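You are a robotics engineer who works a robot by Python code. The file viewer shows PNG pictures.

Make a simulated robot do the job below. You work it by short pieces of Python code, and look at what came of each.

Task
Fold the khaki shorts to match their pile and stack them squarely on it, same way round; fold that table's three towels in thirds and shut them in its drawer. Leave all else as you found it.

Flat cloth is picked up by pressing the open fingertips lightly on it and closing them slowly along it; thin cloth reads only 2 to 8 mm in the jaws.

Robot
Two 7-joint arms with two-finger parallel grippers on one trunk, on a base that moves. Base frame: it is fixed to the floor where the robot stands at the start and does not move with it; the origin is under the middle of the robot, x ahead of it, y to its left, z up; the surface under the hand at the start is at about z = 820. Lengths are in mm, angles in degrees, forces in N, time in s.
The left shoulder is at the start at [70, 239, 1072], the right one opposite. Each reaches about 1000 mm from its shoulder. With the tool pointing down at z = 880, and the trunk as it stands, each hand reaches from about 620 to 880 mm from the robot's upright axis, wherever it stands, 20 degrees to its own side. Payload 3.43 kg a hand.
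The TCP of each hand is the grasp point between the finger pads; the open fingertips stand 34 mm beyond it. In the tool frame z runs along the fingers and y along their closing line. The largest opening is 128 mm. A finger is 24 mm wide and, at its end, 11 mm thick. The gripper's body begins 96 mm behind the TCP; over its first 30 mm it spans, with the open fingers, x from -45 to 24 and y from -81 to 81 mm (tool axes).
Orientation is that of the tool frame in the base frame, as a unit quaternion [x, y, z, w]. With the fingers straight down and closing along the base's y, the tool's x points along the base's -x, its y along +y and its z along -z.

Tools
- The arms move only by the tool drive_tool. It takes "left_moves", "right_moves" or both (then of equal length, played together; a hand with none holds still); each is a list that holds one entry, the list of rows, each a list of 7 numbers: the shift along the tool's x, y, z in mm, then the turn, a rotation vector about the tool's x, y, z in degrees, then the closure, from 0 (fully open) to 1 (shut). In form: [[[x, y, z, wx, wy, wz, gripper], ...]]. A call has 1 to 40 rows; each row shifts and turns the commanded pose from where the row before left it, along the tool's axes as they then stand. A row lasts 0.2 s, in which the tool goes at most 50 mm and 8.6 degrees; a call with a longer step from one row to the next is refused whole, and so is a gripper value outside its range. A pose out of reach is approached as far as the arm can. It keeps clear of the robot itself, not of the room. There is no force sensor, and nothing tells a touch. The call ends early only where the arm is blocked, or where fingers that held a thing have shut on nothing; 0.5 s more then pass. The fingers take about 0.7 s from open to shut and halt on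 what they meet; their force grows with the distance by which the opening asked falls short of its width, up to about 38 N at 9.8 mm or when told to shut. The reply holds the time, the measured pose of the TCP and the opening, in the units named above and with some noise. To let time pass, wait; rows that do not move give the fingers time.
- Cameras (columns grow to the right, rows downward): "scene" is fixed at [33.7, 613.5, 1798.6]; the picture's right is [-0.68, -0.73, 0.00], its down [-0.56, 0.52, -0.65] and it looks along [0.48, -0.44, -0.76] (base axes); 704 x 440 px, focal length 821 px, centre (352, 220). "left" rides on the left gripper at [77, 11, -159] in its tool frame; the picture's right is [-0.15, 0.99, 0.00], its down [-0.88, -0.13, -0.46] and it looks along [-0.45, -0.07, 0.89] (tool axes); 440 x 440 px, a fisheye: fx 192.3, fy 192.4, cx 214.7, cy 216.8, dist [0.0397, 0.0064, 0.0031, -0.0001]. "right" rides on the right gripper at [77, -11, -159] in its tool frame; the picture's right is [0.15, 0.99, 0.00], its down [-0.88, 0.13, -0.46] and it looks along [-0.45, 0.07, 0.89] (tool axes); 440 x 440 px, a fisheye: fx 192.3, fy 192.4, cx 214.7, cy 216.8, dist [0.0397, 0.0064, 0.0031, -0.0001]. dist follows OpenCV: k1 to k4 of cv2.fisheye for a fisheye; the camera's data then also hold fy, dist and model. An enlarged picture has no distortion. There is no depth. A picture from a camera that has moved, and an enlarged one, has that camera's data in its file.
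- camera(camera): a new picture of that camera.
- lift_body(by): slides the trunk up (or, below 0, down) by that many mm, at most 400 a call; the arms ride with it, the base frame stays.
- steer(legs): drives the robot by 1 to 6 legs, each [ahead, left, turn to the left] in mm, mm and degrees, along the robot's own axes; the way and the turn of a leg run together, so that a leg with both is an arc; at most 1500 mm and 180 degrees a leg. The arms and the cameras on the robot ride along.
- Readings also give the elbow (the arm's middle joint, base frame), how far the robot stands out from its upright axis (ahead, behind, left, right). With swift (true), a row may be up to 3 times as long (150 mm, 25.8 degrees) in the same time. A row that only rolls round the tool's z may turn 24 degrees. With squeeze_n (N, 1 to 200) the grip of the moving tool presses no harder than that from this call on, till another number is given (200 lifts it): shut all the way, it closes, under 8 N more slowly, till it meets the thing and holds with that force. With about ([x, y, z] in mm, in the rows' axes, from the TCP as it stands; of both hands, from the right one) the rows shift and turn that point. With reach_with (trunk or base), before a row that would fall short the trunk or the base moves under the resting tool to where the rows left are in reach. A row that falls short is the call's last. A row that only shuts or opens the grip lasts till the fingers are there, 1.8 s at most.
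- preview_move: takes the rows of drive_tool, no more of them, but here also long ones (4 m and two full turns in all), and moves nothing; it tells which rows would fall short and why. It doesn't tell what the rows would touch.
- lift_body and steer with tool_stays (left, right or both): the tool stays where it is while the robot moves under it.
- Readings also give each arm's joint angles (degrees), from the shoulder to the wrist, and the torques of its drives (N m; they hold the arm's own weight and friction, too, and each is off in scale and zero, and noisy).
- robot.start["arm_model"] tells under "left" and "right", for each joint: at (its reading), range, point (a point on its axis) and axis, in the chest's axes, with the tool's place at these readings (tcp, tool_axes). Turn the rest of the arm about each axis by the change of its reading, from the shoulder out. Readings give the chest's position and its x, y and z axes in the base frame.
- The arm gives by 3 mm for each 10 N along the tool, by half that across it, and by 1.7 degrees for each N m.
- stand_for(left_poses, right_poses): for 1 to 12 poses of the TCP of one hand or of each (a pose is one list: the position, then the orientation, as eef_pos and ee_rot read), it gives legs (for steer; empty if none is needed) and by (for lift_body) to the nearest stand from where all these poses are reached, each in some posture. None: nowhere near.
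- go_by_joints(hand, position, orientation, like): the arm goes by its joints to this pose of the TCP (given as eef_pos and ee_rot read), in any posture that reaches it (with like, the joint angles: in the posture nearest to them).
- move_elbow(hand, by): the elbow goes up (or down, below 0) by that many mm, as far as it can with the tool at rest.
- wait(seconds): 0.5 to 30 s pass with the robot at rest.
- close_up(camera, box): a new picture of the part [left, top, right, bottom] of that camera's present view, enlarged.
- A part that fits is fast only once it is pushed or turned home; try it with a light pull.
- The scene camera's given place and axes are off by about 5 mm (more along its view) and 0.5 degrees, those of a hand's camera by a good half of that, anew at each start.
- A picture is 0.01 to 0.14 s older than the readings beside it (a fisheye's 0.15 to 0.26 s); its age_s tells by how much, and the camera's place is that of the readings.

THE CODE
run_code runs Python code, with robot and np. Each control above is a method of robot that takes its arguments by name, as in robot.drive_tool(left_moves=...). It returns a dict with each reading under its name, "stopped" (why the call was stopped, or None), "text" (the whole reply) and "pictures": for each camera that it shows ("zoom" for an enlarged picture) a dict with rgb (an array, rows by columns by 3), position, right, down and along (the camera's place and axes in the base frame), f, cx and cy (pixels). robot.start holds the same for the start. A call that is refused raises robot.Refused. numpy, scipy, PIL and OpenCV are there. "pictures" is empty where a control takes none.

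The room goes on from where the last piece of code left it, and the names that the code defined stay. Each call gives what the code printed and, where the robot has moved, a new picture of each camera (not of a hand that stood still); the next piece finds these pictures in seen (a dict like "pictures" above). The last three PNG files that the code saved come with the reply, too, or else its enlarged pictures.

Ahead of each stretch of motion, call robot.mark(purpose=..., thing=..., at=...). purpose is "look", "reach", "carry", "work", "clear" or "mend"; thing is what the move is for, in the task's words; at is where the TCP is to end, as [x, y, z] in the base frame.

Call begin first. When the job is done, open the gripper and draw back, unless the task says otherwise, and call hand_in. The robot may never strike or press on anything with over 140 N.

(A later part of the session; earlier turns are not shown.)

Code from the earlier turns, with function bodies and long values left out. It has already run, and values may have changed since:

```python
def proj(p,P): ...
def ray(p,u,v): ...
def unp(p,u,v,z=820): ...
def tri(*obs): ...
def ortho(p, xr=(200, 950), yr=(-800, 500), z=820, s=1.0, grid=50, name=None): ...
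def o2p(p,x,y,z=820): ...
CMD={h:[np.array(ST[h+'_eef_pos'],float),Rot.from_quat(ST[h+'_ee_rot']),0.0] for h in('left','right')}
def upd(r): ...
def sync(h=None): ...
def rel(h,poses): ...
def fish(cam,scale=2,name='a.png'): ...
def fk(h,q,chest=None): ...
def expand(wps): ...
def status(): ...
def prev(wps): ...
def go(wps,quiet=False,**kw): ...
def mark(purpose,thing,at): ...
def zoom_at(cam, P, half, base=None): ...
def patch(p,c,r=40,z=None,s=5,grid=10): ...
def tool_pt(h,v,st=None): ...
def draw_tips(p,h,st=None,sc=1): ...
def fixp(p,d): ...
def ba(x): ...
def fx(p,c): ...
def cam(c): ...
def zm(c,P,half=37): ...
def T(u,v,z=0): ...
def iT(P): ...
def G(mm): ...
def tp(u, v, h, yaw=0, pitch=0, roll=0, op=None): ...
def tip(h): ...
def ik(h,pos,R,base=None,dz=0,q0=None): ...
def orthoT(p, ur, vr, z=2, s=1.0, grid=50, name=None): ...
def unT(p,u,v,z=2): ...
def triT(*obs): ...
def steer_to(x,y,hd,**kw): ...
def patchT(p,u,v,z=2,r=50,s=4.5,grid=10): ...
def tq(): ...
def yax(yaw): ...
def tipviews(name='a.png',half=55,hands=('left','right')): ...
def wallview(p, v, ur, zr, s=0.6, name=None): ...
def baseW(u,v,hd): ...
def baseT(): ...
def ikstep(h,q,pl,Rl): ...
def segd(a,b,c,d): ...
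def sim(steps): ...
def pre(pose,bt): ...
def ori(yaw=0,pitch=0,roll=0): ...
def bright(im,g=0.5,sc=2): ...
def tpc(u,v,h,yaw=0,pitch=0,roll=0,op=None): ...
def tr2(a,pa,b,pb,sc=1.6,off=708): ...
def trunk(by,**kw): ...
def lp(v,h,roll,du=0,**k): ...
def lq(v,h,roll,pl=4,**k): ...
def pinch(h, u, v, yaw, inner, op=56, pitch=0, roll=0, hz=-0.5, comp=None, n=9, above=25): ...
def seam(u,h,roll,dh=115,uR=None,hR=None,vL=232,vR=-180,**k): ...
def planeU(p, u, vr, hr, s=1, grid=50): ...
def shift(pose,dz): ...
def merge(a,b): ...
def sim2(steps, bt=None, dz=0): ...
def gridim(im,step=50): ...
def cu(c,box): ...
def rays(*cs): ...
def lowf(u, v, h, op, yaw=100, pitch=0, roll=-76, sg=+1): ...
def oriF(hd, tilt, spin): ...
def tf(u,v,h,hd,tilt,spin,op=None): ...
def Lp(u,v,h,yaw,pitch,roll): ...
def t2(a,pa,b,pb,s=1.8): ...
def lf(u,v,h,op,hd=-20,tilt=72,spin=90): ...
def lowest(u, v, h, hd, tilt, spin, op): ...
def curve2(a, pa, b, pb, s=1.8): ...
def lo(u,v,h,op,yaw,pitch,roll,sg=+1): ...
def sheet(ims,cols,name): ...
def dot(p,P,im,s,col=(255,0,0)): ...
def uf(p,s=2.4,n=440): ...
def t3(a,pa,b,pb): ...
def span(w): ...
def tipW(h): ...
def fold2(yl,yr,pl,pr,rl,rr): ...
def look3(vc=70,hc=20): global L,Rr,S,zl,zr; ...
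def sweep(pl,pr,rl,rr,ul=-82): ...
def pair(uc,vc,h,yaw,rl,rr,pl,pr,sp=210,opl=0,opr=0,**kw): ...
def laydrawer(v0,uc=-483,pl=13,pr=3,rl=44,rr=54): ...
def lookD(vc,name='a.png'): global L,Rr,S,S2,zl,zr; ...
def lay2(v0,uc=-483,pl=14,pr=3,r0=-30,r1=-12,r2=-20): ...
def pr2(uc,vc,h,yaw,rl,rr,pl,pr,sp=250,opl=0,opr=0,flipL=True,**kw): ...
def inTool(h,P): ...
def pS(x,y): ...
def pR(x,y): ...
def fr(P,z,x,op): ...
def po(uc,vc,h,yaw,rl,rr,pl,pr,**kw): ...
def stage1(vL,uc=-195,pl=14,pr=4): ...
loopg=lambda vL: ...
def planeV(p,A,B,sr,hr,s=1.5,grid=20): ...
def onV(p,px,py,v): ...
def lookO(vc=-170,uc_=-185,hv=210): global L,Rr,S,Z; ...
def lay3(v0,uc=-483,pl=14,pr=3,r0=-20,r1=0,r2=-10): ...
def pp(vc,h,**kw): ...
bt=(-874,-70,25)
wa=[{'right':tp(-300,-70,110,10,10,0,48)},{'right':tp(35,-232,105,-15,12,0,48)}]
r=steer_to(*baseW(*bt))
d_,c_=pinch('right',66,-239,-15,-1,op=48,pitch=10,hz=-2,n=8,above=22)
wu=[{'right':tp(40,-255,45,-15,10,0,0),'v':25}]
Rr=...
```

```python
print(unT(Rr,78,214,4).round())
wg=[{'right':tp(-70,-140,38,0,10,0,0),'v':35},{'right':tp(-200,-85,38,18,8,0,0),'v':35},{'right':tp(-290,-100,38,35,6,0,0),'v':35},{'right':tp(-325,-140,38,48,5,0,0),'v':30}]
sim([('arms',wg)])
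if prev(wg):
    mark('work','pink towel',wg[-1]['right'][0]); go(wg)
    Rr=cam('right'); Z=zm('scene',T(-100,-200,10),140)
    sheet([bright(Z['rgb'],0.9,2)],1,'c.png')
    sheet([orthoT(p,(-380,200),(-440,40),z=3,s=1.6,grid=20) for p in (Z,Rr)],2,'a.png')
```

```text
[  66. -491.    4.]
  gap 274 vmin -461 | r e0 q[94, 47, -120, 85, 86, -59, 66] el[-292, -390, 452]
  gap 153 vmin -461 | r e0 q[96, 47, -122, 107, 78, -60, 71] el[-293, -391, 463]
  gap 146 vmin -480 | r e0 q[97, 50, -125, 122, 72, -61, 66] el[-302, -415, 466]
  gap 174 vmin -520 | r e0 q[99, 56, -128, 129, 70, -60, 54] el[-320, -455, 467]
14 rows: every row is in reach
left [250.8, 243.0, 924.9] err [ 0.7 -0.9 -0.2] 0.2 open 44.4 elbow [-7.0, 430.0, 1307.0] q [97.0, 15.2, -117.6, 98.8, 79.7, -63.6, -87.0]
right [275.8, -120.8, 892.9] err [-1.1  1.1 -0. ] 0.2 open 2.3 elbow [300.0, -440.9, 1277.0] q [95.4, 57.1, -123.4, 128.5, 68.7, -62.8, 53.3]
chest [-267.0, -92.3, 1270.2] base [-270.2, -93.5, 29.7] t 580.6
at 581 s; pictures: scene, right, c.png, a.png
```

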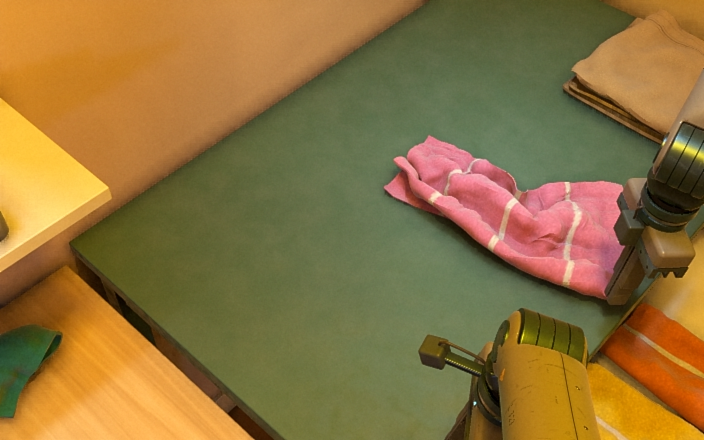

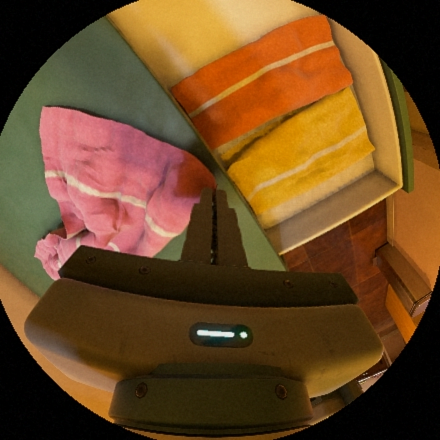

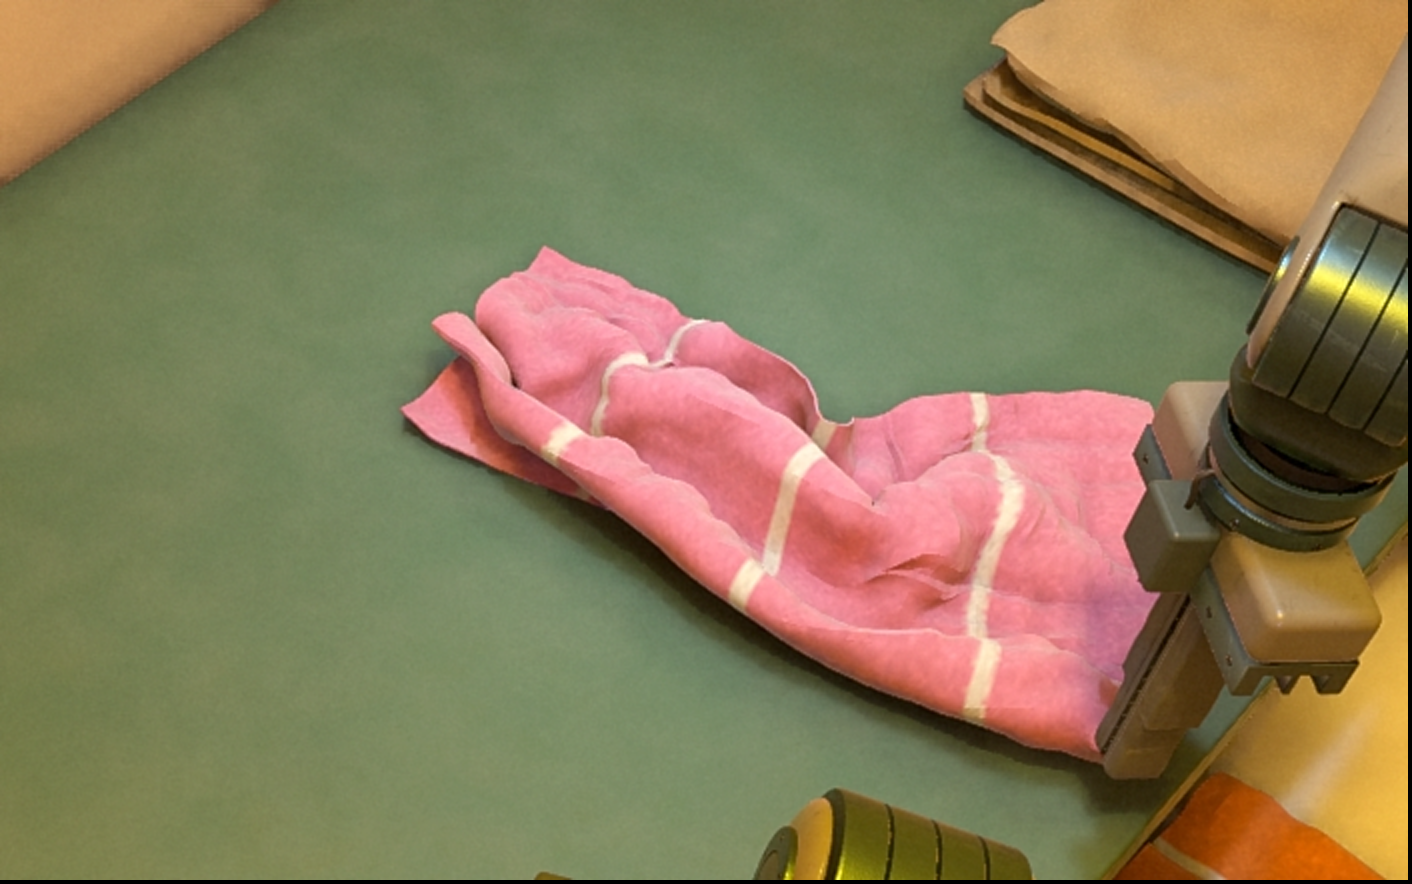

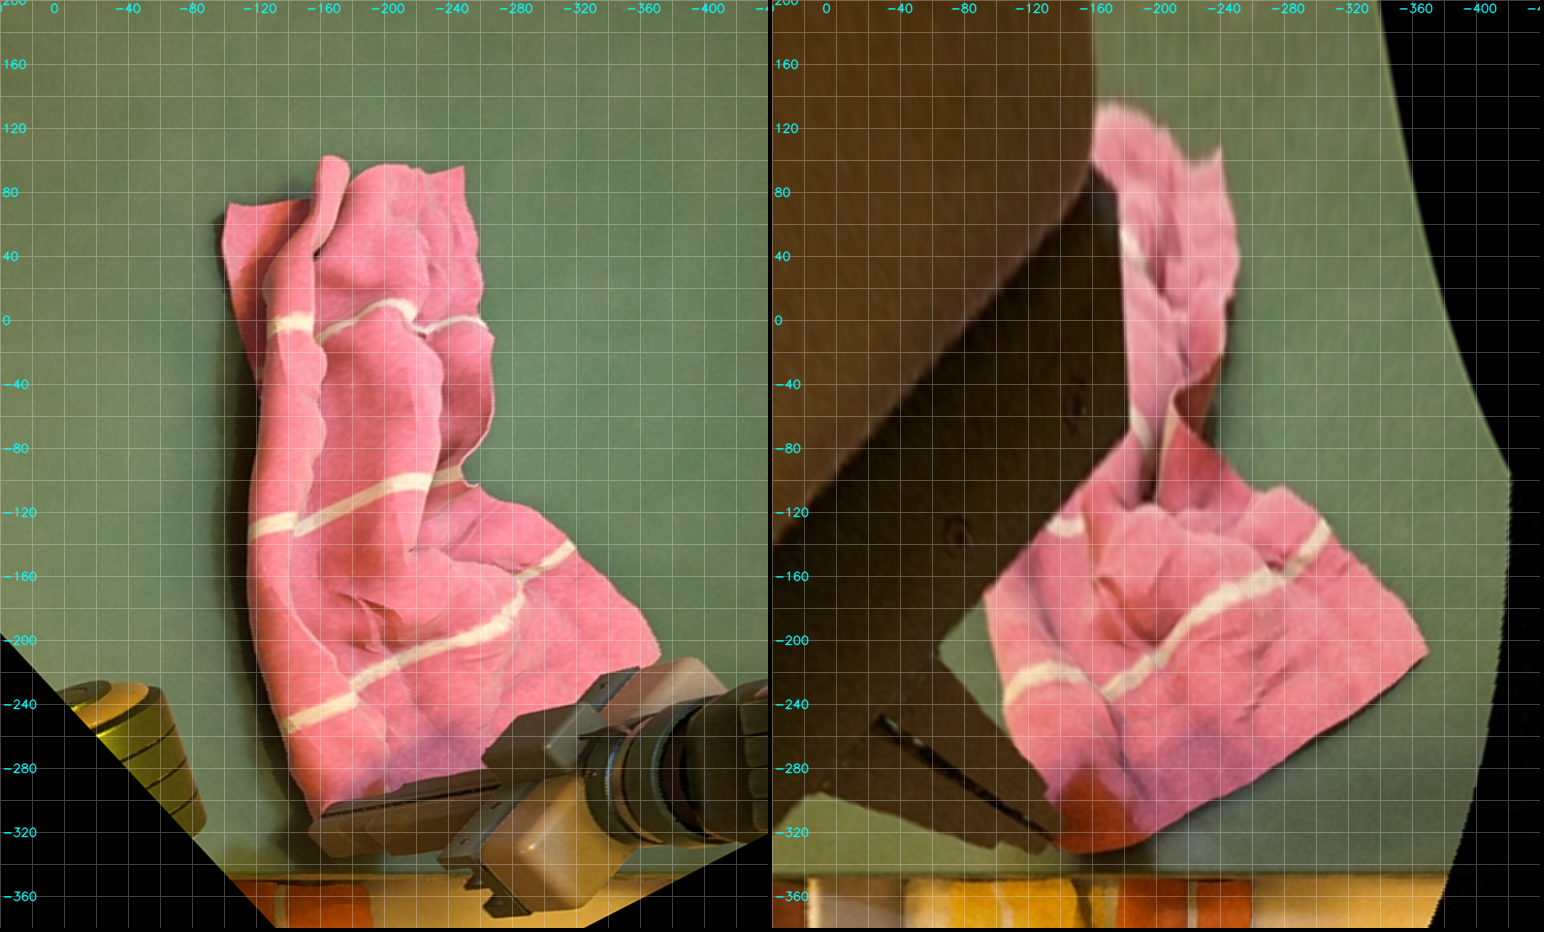

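```python
cl0=tuple(CMD['left']); cr0=tuple(CMD['right'])
bt=(-888,-150,0)
wg=[{'right':tp(-440,-150,36,40,2,0,0),'left':tp(-270,80,100,-125,0,0,48),'v':35},{'right':tp(-540,-160,34,35,0,0,0),'left':tp(-200,-40,110,-92,0,0,48),'v':35}]
dl,cl=pinch('left',-145,-125,-90,-1,op=48,pitch=0,hz=-2,n=8,above=40)
dr,cr=pinch('right',-130,-235,90,1,op=48,pitch=0,hz=-2,n=8,above=40)
sim([('base',bt),('arms',[{'left':cl0,'right':cr0}]+wg+dl+cl+[{'left':tp(-170,-30,30,-90,0,0,0)}]+dr+cr)])
```

```text
base (-888, -150, 0) {'left': array([-263.5, -115.6,   71.8]), 'right': array([-425.6, -446.2,   39. ])}
  gap 192 vmin -774 | l e0 q[104, 56, -129, 114, 73, -63, -87] el[-562, 428, 492] | r e0 q[91, 14, -113, 99, 84, -63, 40] el[-394, -464, 440]
  gap 178 vmin -531 | l e0 q[101, 38, -119, 99, 96, -67, -67] el[-464, 324, 500] | r e0 q[91, 13, -115, 117, 77, -67, 67] el[-393, -462, 439]
  gap 182 vmin -524 | l e0 q[99, 20, -117, 79, 103, -69, -37] el[-406, 202, 495] | r e0 q[88, 10, -116, 130, 71, -72, 89] el[-391, -441, 420]
  gap 154 vmin -505 | l e0 q[88, 3, -115, 52, 105, -69, -44] el[-388, 82, 421]
  gap 138 vmin -505 | l e0 q[84, 2, -116, 48, 104, -67, -46] el[-391, 71, 392]
  gap 140 vmin -505 | l e0 q[86, 4, -117, 56, 103, -65, -41] el[-390, 89, 402]
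  gap 153 vmin -505 | l e0 q[86, 4, -117, 56, 103, -65, -41] el[-390, 89, 402]
  gap 174 vmin -505 | l e0 q[91, 16, -118, 68, 102, -65, -42] el[-398, 179, 437]
  gap 83 vmin -559 | r e0 q[87, 9, -111, 52, 101, -72, -48] el[-390, -426, 410]
  gap 98 vmin -488 | r e0 q[83, 7, -111, 48, 100, -69, -50] el[-393, -414, 382]
  gap 96 vmin -500 | r e0 q[84, 10, -112, 56, 99, -68, -45] el[-393, -435, 391]
  gap 96 vmin -500 | r e0 q[84, 10, -112, 56, 99, -68, -45] el[-393, -435, 391]
at 581 s; pictures: none, as the robot has not moved
```

```python
mark('work','pink towel',wg[-1]['right'][0])
r=steer_to(*baseW(*bt),tool_stays='both'); print(baseT(),tip('left'),tip('right'))
if not r['stopped'] and prev(wg):
    go(wg)
    L=cam('left'); Rr=cam('right'); Z=zm('scene',T(-200,-190,10),110)
    zl=zm('left',T(-150,-150,10),70)
    sheet([bright(Z['rgb'],0.9,2)],1,'c.png')
    sheet([bright(zl['rgb'],0.9,2),orthoT(L,(-360,-40),(-340,-20),z=3,s=2.75,grid=20)],2,'a.png')
```

```text
left [250.2, 243.1, 925.2] err [0. 0. 0.] 0.0 open 44.4 elbow [-3.0, 431.0, 1314.0] q [104.1, 56.3, -128.0, 114.5, 72.8, -62.8, -86.5]
right [275.8, -120.7, 893.3] err [0. 0. 0.] 0.0 open 2.3 elbow [230.0, -450.0, 1261.0] q [90.4, 14.0, -112.8, 100.0, 82.3, -63.7, 40.5]
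chest [-279.4, -171.4, 1270.2] base [-287.3, -175.5, 4.2] t 584.9
(np.float64(-893.6), np.float64(-152.4), -0.2) [-319.6  227.2   71.9] [-325.8 -138.8   39.4]
10 rows: every row is in reach
left [395.1, -11.3, 964.2] err [-0.6 -1.1  0.2] 0.1 open 47.3 elbow [167.0, 223.0, 1304.0] q [96.6, 20.5, -112.1, 79.8, 99.9, -71.6, -35.4]
right [66.2, -158.4, 887.7] err [ 0.3 -2.4 -0.3] 0.3 open 2.3 elbow [231.0, -431.0, 1235.0] q [87.3, 11.5, -114.9, 130.9, 70.8, -72.8, 87.8]
chest [-279.0, -172.8, 1268.3] base [-287.3, -175.4, 4.2] t 588.3
at 588 s; pictures: scene, right, left, c.png, a.png
```

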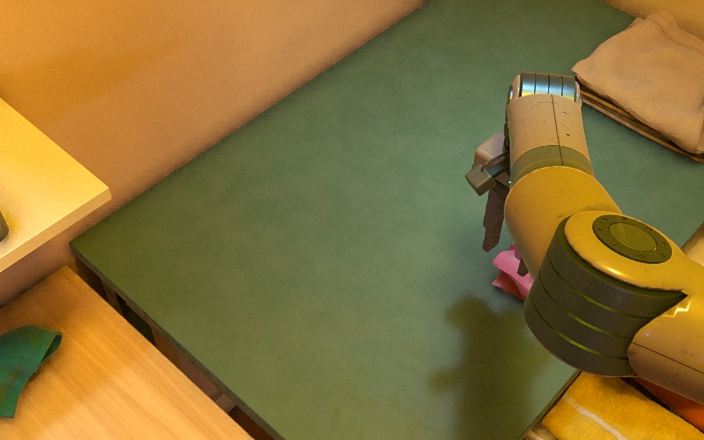

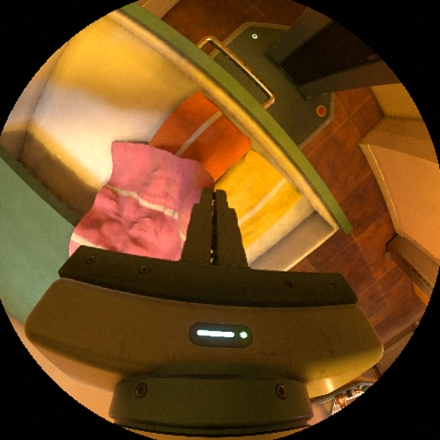

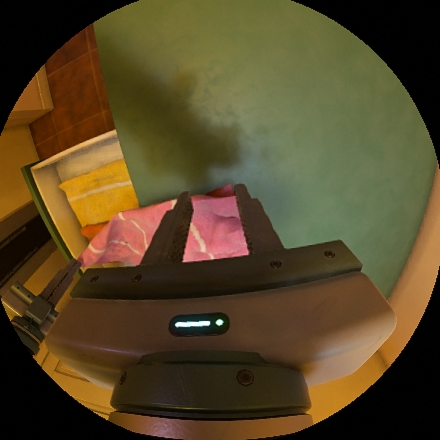

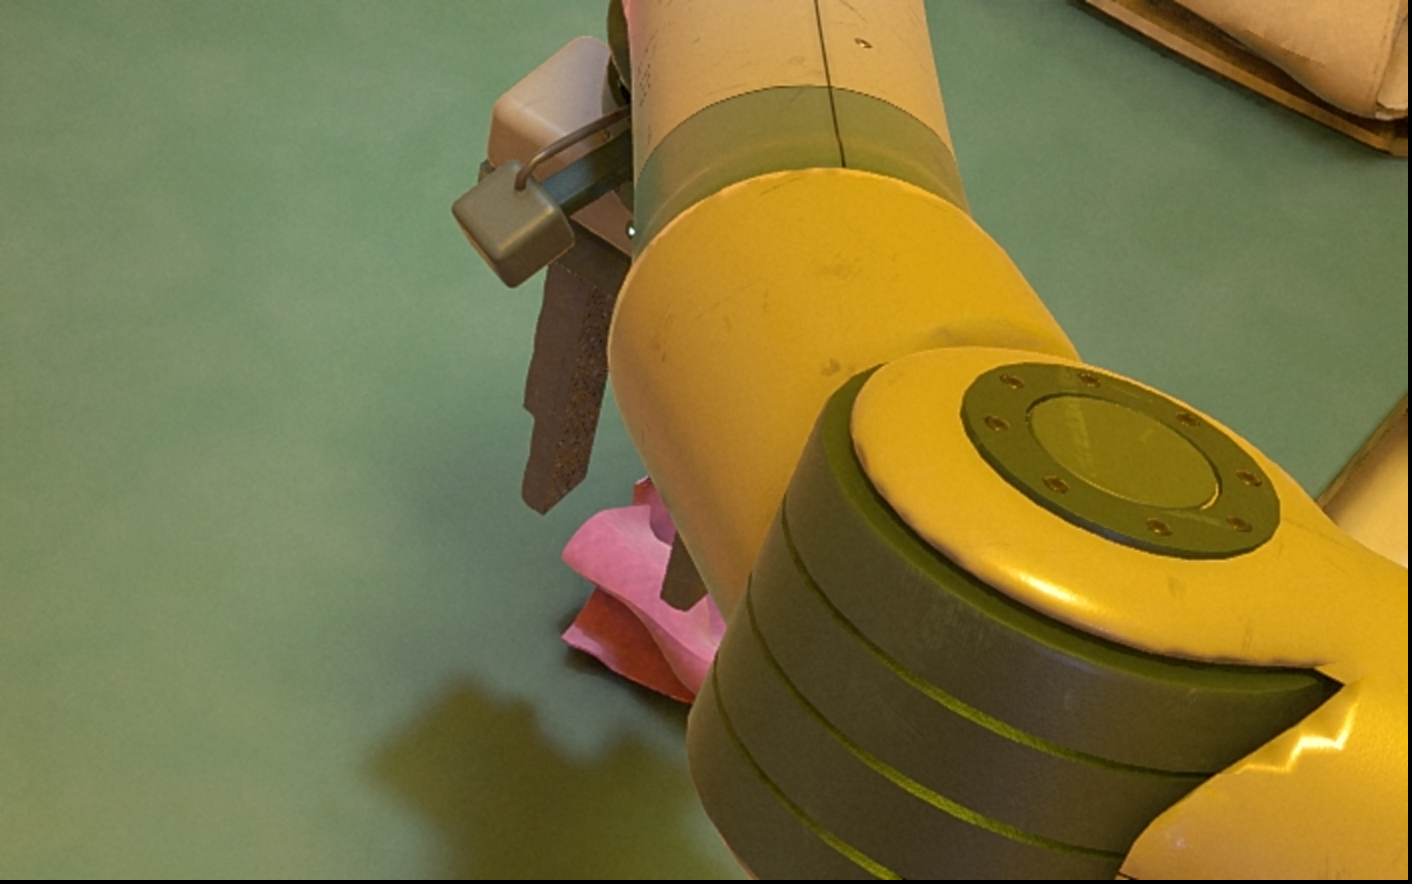

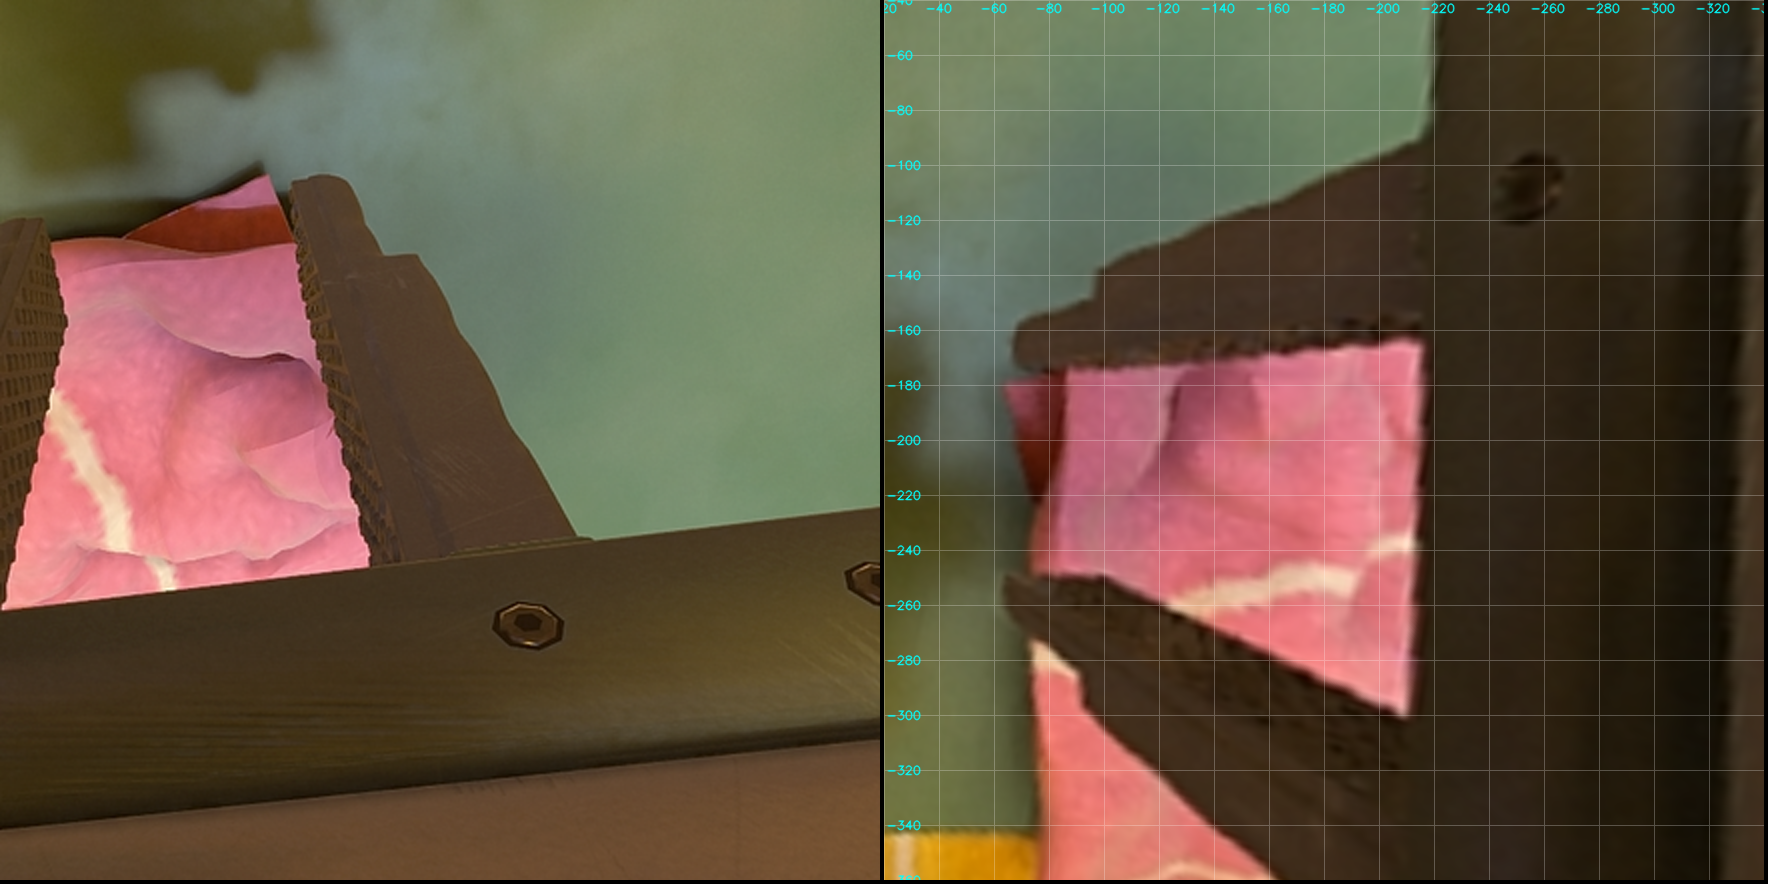

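```python
print('P3',t3(Z,(562/2,637/2),zl,(267/2,175/2)))
Z2=zm('scene',T(-195,-85,20),37); zl2=zm('left',T(-200,-85,15),37)
sheet([bright(Z2['rgb'],0.7,2)],1,'c.png'); sheet([bright(zl2['rgb'],0.7,2)],1,'b.png')
```

```text
P3 ([-178.0, -61.0, 13.0], 1.1)
at 588 s; pictures: c.png, b.png
```

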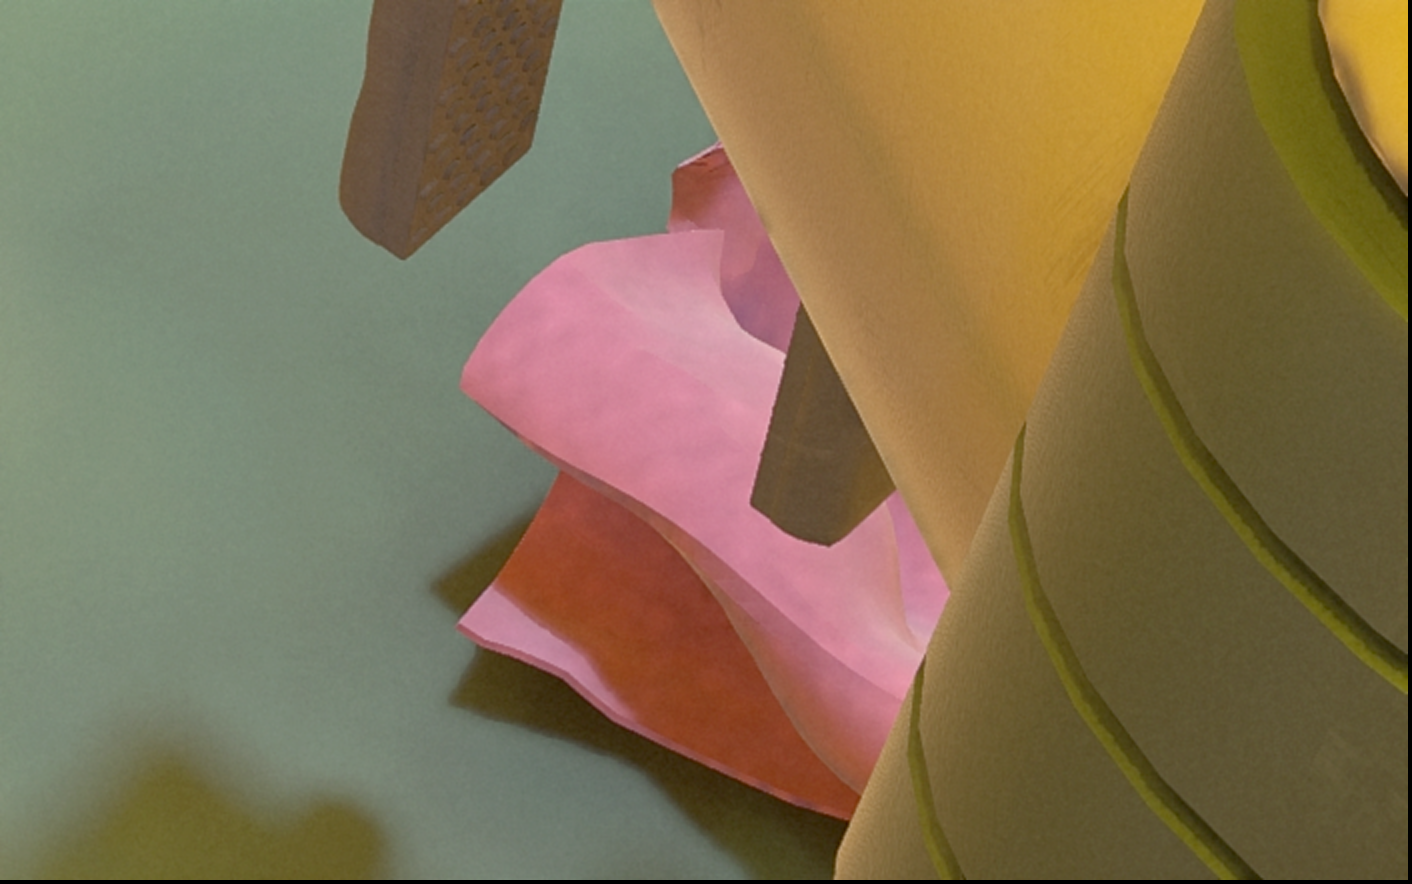

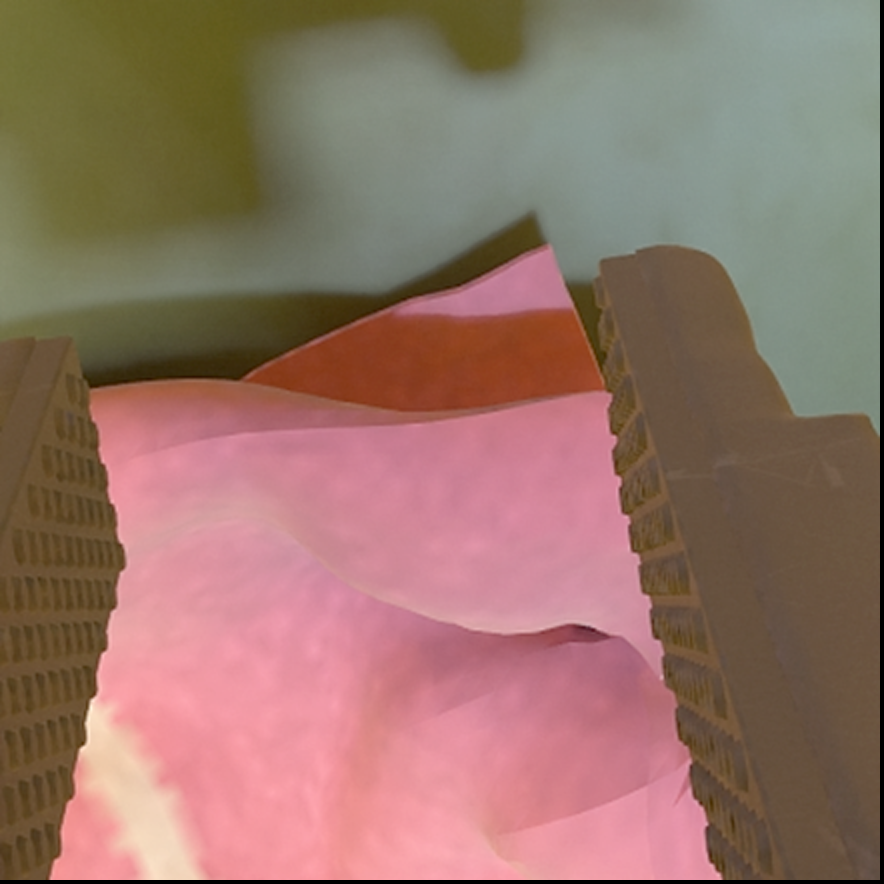

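```python
print('P3',t3(Z2,(458/2,628/2),zl2,(551/2,245/2)))
print(curve2(Z2,[(615,720),(700,760),(790,798)],zl2,[(551,245),(480,280),(410,300),(330,338),(245,378)],s=2))
print(curve2(Z2,[(462,385),(520,440),(600,487),(680,535),(760,600)],zl2,[(660,385),(605,392),(520,402),(440,420),(340,427),(240,432),(120,460)],s=2))
print([unT(Z2,462/2,385/2,h).round().tolist() for h in (25,30,35,40)])
print([unT(zl2,605/2,392/2,h).round().tolist() for h in (25,30,35,40)])
print('shadows',unT(Z2,450/2,703/2,0).round(),unT(Z2,432/2,587/2,0).round(),unT(zl2,532/2,213/2,0).round())
```

```text
P3 ([-178.0, -62.0, 11.0], 1.0)
[([-196.0, -70.0, 0.0], 0.1), ([-207.0, -72.0, -1.0], 0.0), ([-218.0, -76.0, -1.0], 0.0)]
[([-167.0, -71.0, 41.0], 1.9), ([-170.0, -79.0, 25.0], 0.0), ([-183.0, -77.0, 30.0], 0.1), ([-195.0, -76.0, 31.0], 0.0), ([-208.0, -76.0, 29.0], 0.1)]
[[-160.0, -81.0, 25.0], [-162.0, -78.0, 30.0], [-164.0, -74.0, 35.0], [-165.0, -70.0, 40.0]]
[[-175.0, -79.0, 25.0], [-175.0, -77.0, 30.0], [-175.0, -75.0, 35.0], [-175.0, -73.0, 40.0]]
shadows [-180.  -58.   -0.] [-167.  -71.    0.] [-180.  -61.    0.]
at 588 s; pictures: none, as the robot has not moved
```

```python
yw=-65; ya=np.array([np.cos(np.radians(25)),np.sin(np.radians(25))]); I3=np.array([-200.,-75.]); c3=I3+24*ya; lf=np.array([-ya[1],ya[0]])
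wa=[{'left':tp(*(c3+22*lf),45,yw,0,0,48)},{'left':tp(*(c3+21*lf),10,yw,0,0,48),'v':20},{'left':tp(*c3,7,yw,0,0,48),'v':11},{'left':tp(*c3,-2,yw,0,0,48),'v':9}]
sim([('arms',wa)])
if prev(wa):
    mark('reach','pink towel',wa[-1]['left'][0]); go(wa)
    L=cam('left'); zl=zm('left',T(-180,-75,15),50)
    sheet([bright(zl['rgb'],0.75,2)],1,'b.png')
```

```text
gap 218 vmin -514 | l e0 q[91, 18, -115, 73, 99, -67, -11] el[-398, 188, 442]
  gap 212 vmin -514 | l e0 q[88, 17, -116, 71, 98, -65, -12] el[-397, 180, 419]
  gap 199 vmin -514 | l e0 q[87, 14, -115, 67, 98, -65, -13] el[-393, 159, 413]
  gap 197 vmin -514 | l e0 q[87, 13, -115, 66, 98, -65, -13] el[-393, 157, 407]
9 rows: every row is in reach
left [419.1, -34.2, 855.5] err [-0.2 -0.9  3.5] 0.4 open 47.6 elbow [184.0, 168.0, 1232.0] q [86.7, 12.8, -115.4, 65.4, 98.5, -65.1, -13.7]
right [65.5, -158.3, 888.1] err [-0.4 -2.3  0.1] 0.3 open 2.3 elbow [230.0, -431.0, 1235.0] q [87.1, 11.4, -115.1, 130.8, 70.5, -72.8, 87.8]
chest [-279.9, -172.8, 1270.1] base [-287.3, -175.4, 4.2] t 590.6
at 591 s; pictures: scene, left, b.png
```

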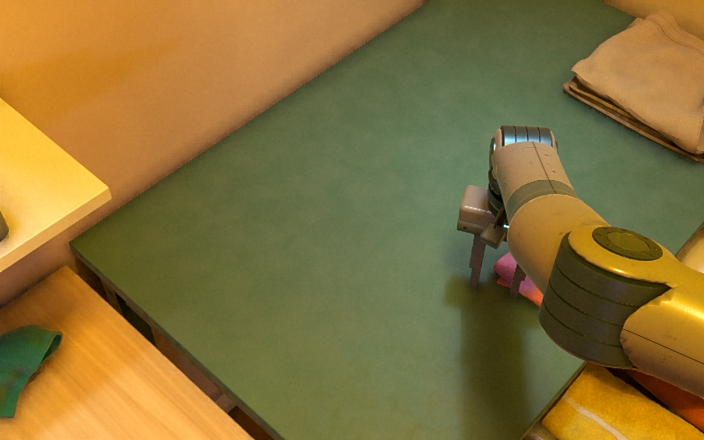

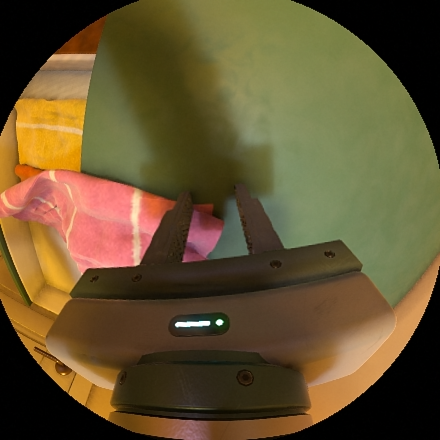

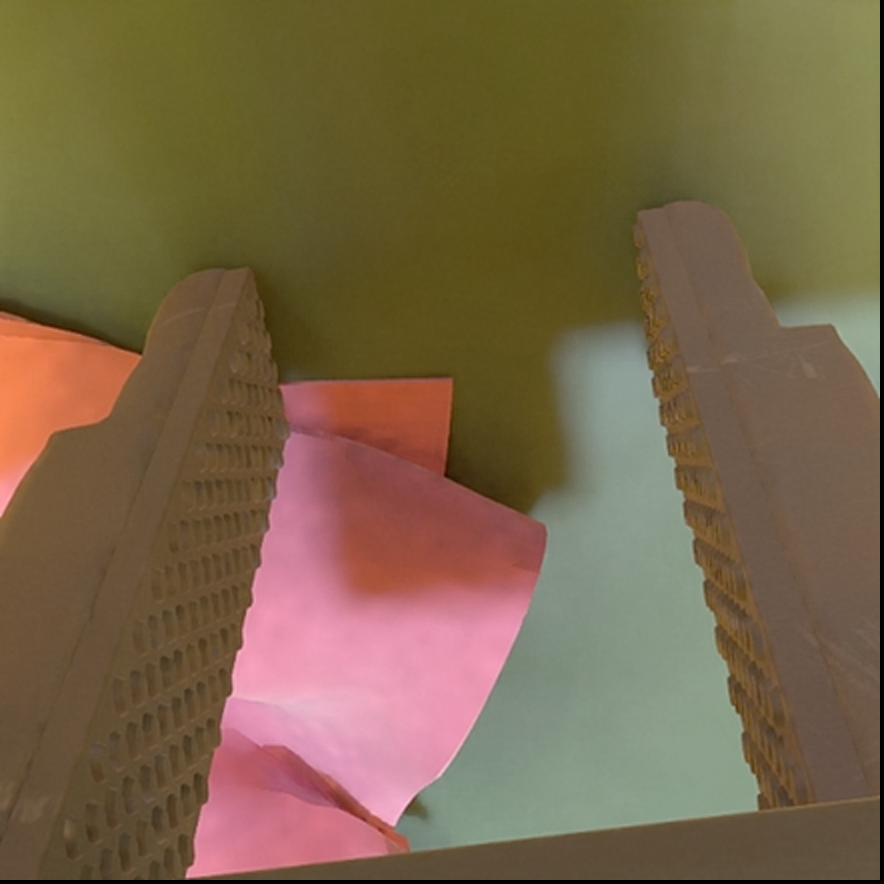

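```python
Z2=zm('scene',T(-195,-95,20),37); sheet([bright(Z2['rgb'],0.7,2)],1,'c.png')
def inH(P):
    d=np.array(P[:2])-I3; return (round(float(d@ya)),round(float(d@lf)),round(float(P[2])))
for nm,px,hs in (('P3',(452,378),(3,10,16)),('edge',(285,385),(2,8)),('ridge tip',(545,528),(30,38)),('ridge',(295,432),(20,30)),('edge2',(140,352),(2,20))):
    print(nm,[(unT(zl,px[0]/2,px[1]/2,h).round().tolist(),inH(unT(zl,px[0]/2,px[1]/2,h))) for h in hs])
print(tip('left'),c3)
```

```text
P3 [([-178.0, -74.0, 3.0], (20, -8, 3)), ([-179.0, -70.0, 10.0], (21, -5, 10)), ([-180.0, -68.0, 16.0], (21, -2, 16))]
edge [([-198.0, -81.0, 2.0], (-1, -6, 2)), ([-199.0, -78.0, 8.0], (0, -3, 8))]
ridge tip [([-166.0, -77.0, 30.0], (30, -17, 30)), ([-167.0, -73.0, 38.0], (30, -12, 38))]
ridge [([-196.0, -78.0, 20.0], (2, -5, 20)), ([-196.0, -74.0, 30.0], (4, 0, 30))]
edge2 [([-218.0, -82.0, 2.0], (-19, 1, 2)), ([-216.0, -73.0, 20.0], (-14, 8, 20))]
[-178.7  -65.6    1.5] [-178.24861311  -64.85716172]
at 591 s; pictures: c.png
```

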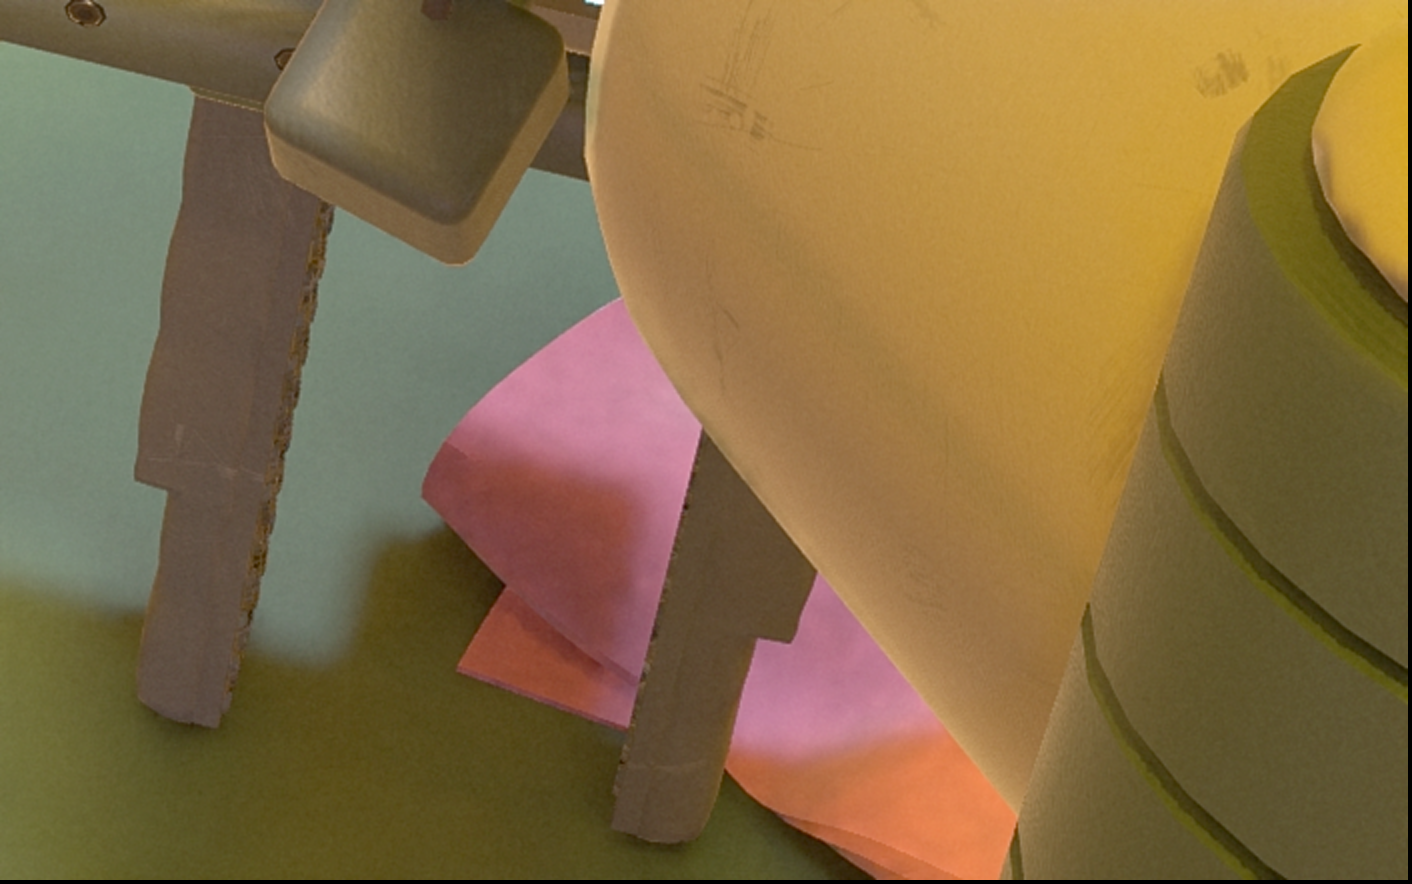

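```python
wr=[{'right':tp(-480,-190,25,48,0,0,0),'v':35},{'right':tp(-465,-200,28,52,0,0,40),'n':3},{'right':tp(-400,-240,95,72,4,0,48)},{'right':tp(-190,-265,110,105,10,0,48)}]
sim([('arms',wr)])
if prev(wr):
    mark('clear','pink towel',wr[1]['right'][0]); go(wr[:2],quiet=True)
    mark('reach','pink towel',wr[-1]['right'][0]); go(wr[2:])
    Rr=cam('right'); L=cam('left'); zr=zm('right',T(-190,-190,15),55)
    sheet([bright(zr['rgb'],0.8,2),orthoT(Rr,(-360,-100),(-300,-40),z=3,s=3.38,grid=20)],2,'b.png')
```

```text
gap 173 vmin -553 | r e0 q[90, 17, -118, 125, 74, -67, 63] el[-400, -488, 433]
  gap 162 vmin -564 | r e0 q[91, 18, -118, 123, 75, -66, 56] el[-402, -500, 442]
  gap 150 vmin -631 | r e0 q[100, 28, -117, 121, 85, -63, 20] el[-430, -567, 502]
  gap 104 vmin -637 | r e0 q[94, 24, -109, 75, 107, -69, -58] el[-414, -537, 462]
13 rows: every row is in reach
left [419.4, -34.6, 855.5] err [ 0.1 -1.3  3.5] 0.5 open 47.3 elbow [184.0, 169.0, 1232.0] q [86.8, 13.0, -115.3, 65.6, 98.5, -65.2, -13.8]
right [424.2, -242.9, 965.2] err [-0.7 -3.5 -0.4] 0.5 open 48.1 elbow [215.0, -527.0, 1286.0] q [93.7, 24.7, -108.3, 75.8, 106.8, -68.9, -58.6]
chest [-278.8, -173.5, 1269.5] base [-287.3, -175.4, 4.2] t 594.2
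at 594 s; pictures: scene, right, b.png
```

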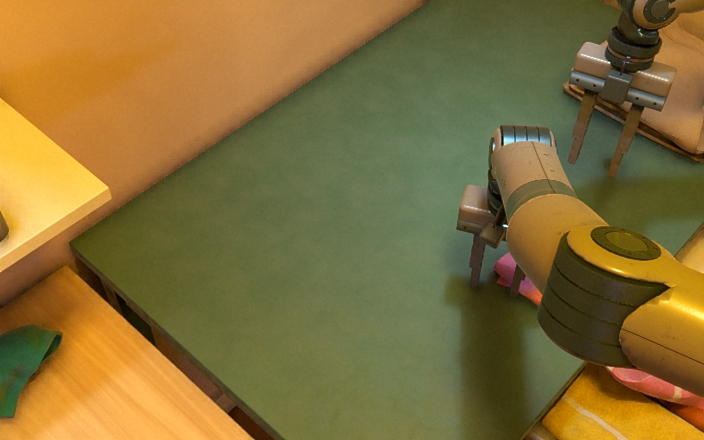

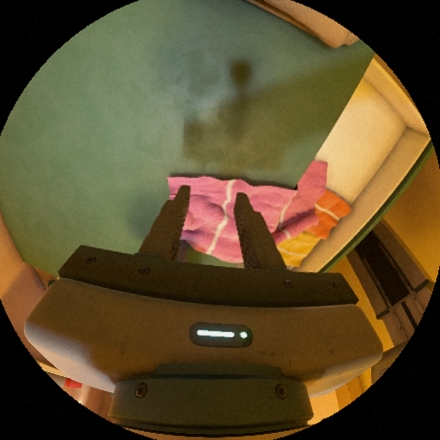

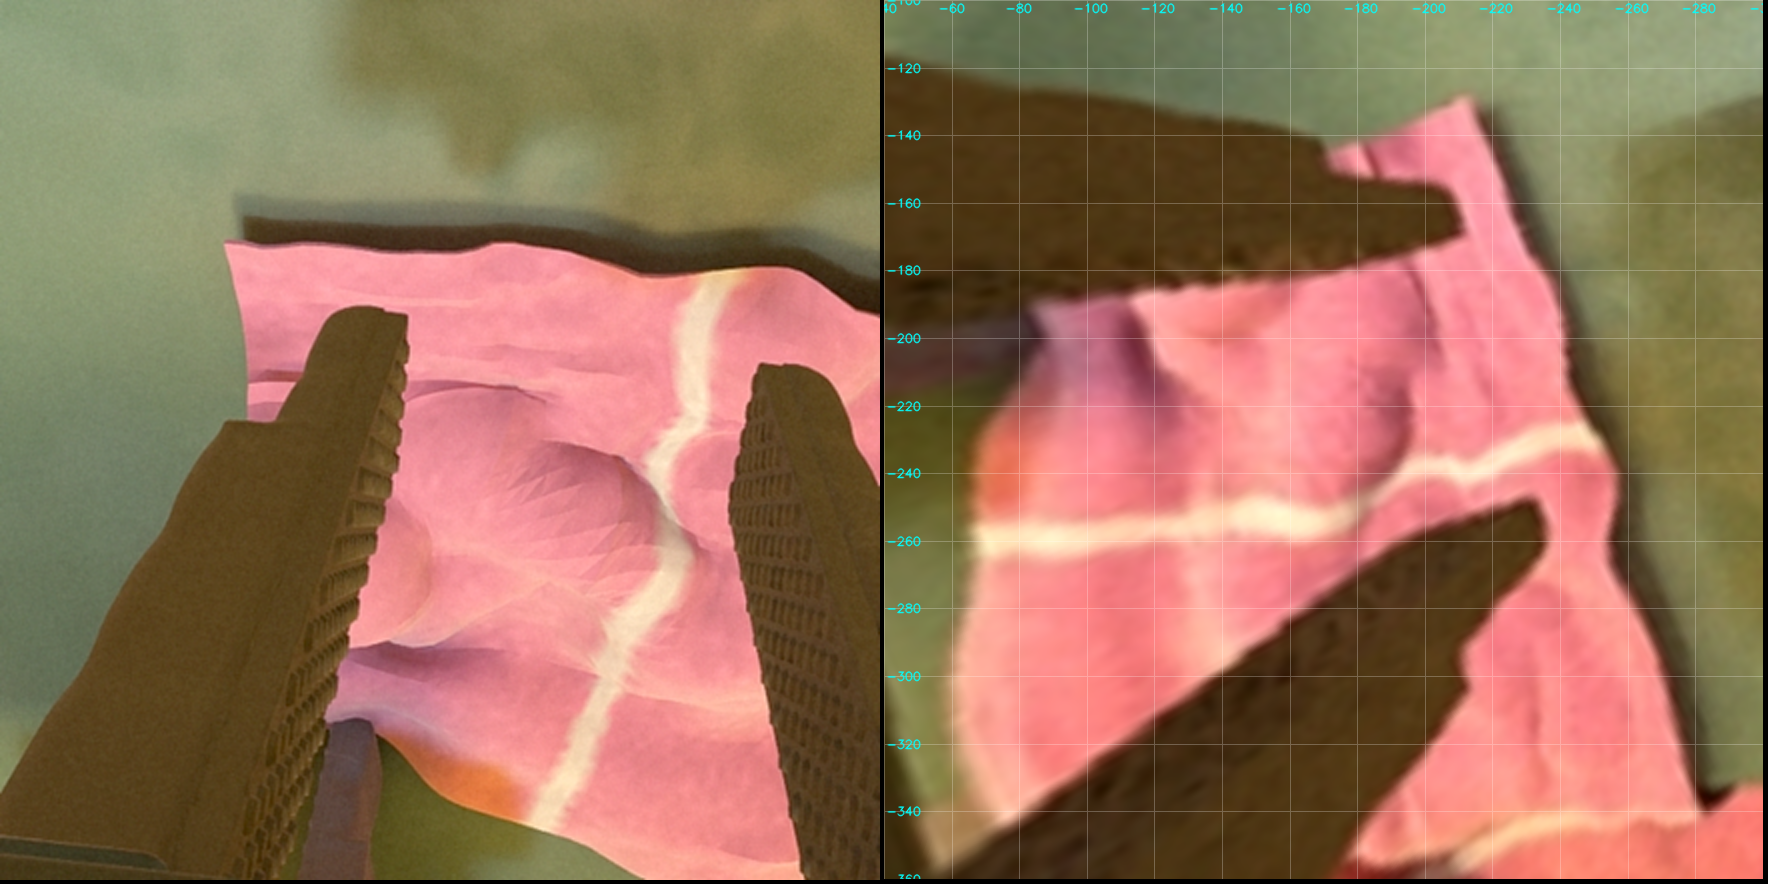

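```python
print(unT(zr,226/2,241/2,14).round(),unT(zr,244/2,216/2,0).round())
dr,cr=pinch('right',-139.6,-204.4,111,1,op=48,pitch=5,hz=-2,n=8,above=35)
sim([('arms',dr+cr)])
if prev(dr+cr):
    mark('reach','pink towel',dr[-1]['right'][0]); go(dr+cr)
    Rr=cam('right'); zr=zm('right',T(-165,-205,10),55); L=cam('left'); zl=zm('left',T(-180,-75,15),50)
    sheet([bright(zl['rgb'],0.75,2),bright(zr['rgb'],0.8,2)],2,'b.png')
```

```text
[-131. -219.   14.] [-132. -218.    0.]
  gap 44 vmin -567 | r e0 q[86, 8, -110, 51, 105, -70, -70] el[-390, -420, 404]
  gap 44 vmin -481 | r e0 q[83, 6, -110, 48, 104, -68, -72] el[-393, -410, 380]
  gap 45 vmin -500 | r e0 q[84, 10, -111, 56, 103, -66, -67] el[-393, -435, 388]
  gap 48 vmin -500 | r e0 q[84, 10, -111, 56, 103, -66, -67] el[-393, -435, 388]
15 rows: every row is in reach
left [419.2, -34.7, 855.5] err [-0.1 -1.4  3.5] 0.4 open 47.6 elbow [184.0, 169.0, 1232.0] q [86.7, 12.9, -115.3, 65.5, 98.5, -65.1, -13.7]
right [453.9, -182.8, 858.3] err [ 2.2 -2.   4.9] 0.6 open 5.2 elbow [228.0, -424.0, 1213.0] q [83.8, 10.6, -110.0, 56.3, 101.5, -66.4, -67.5]
chest [-279.7, -173.1, 1269.8] base [-287.3, -175.4, 4.2] t 597.3
at 597 s; pictures: scene, right, b.png
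```

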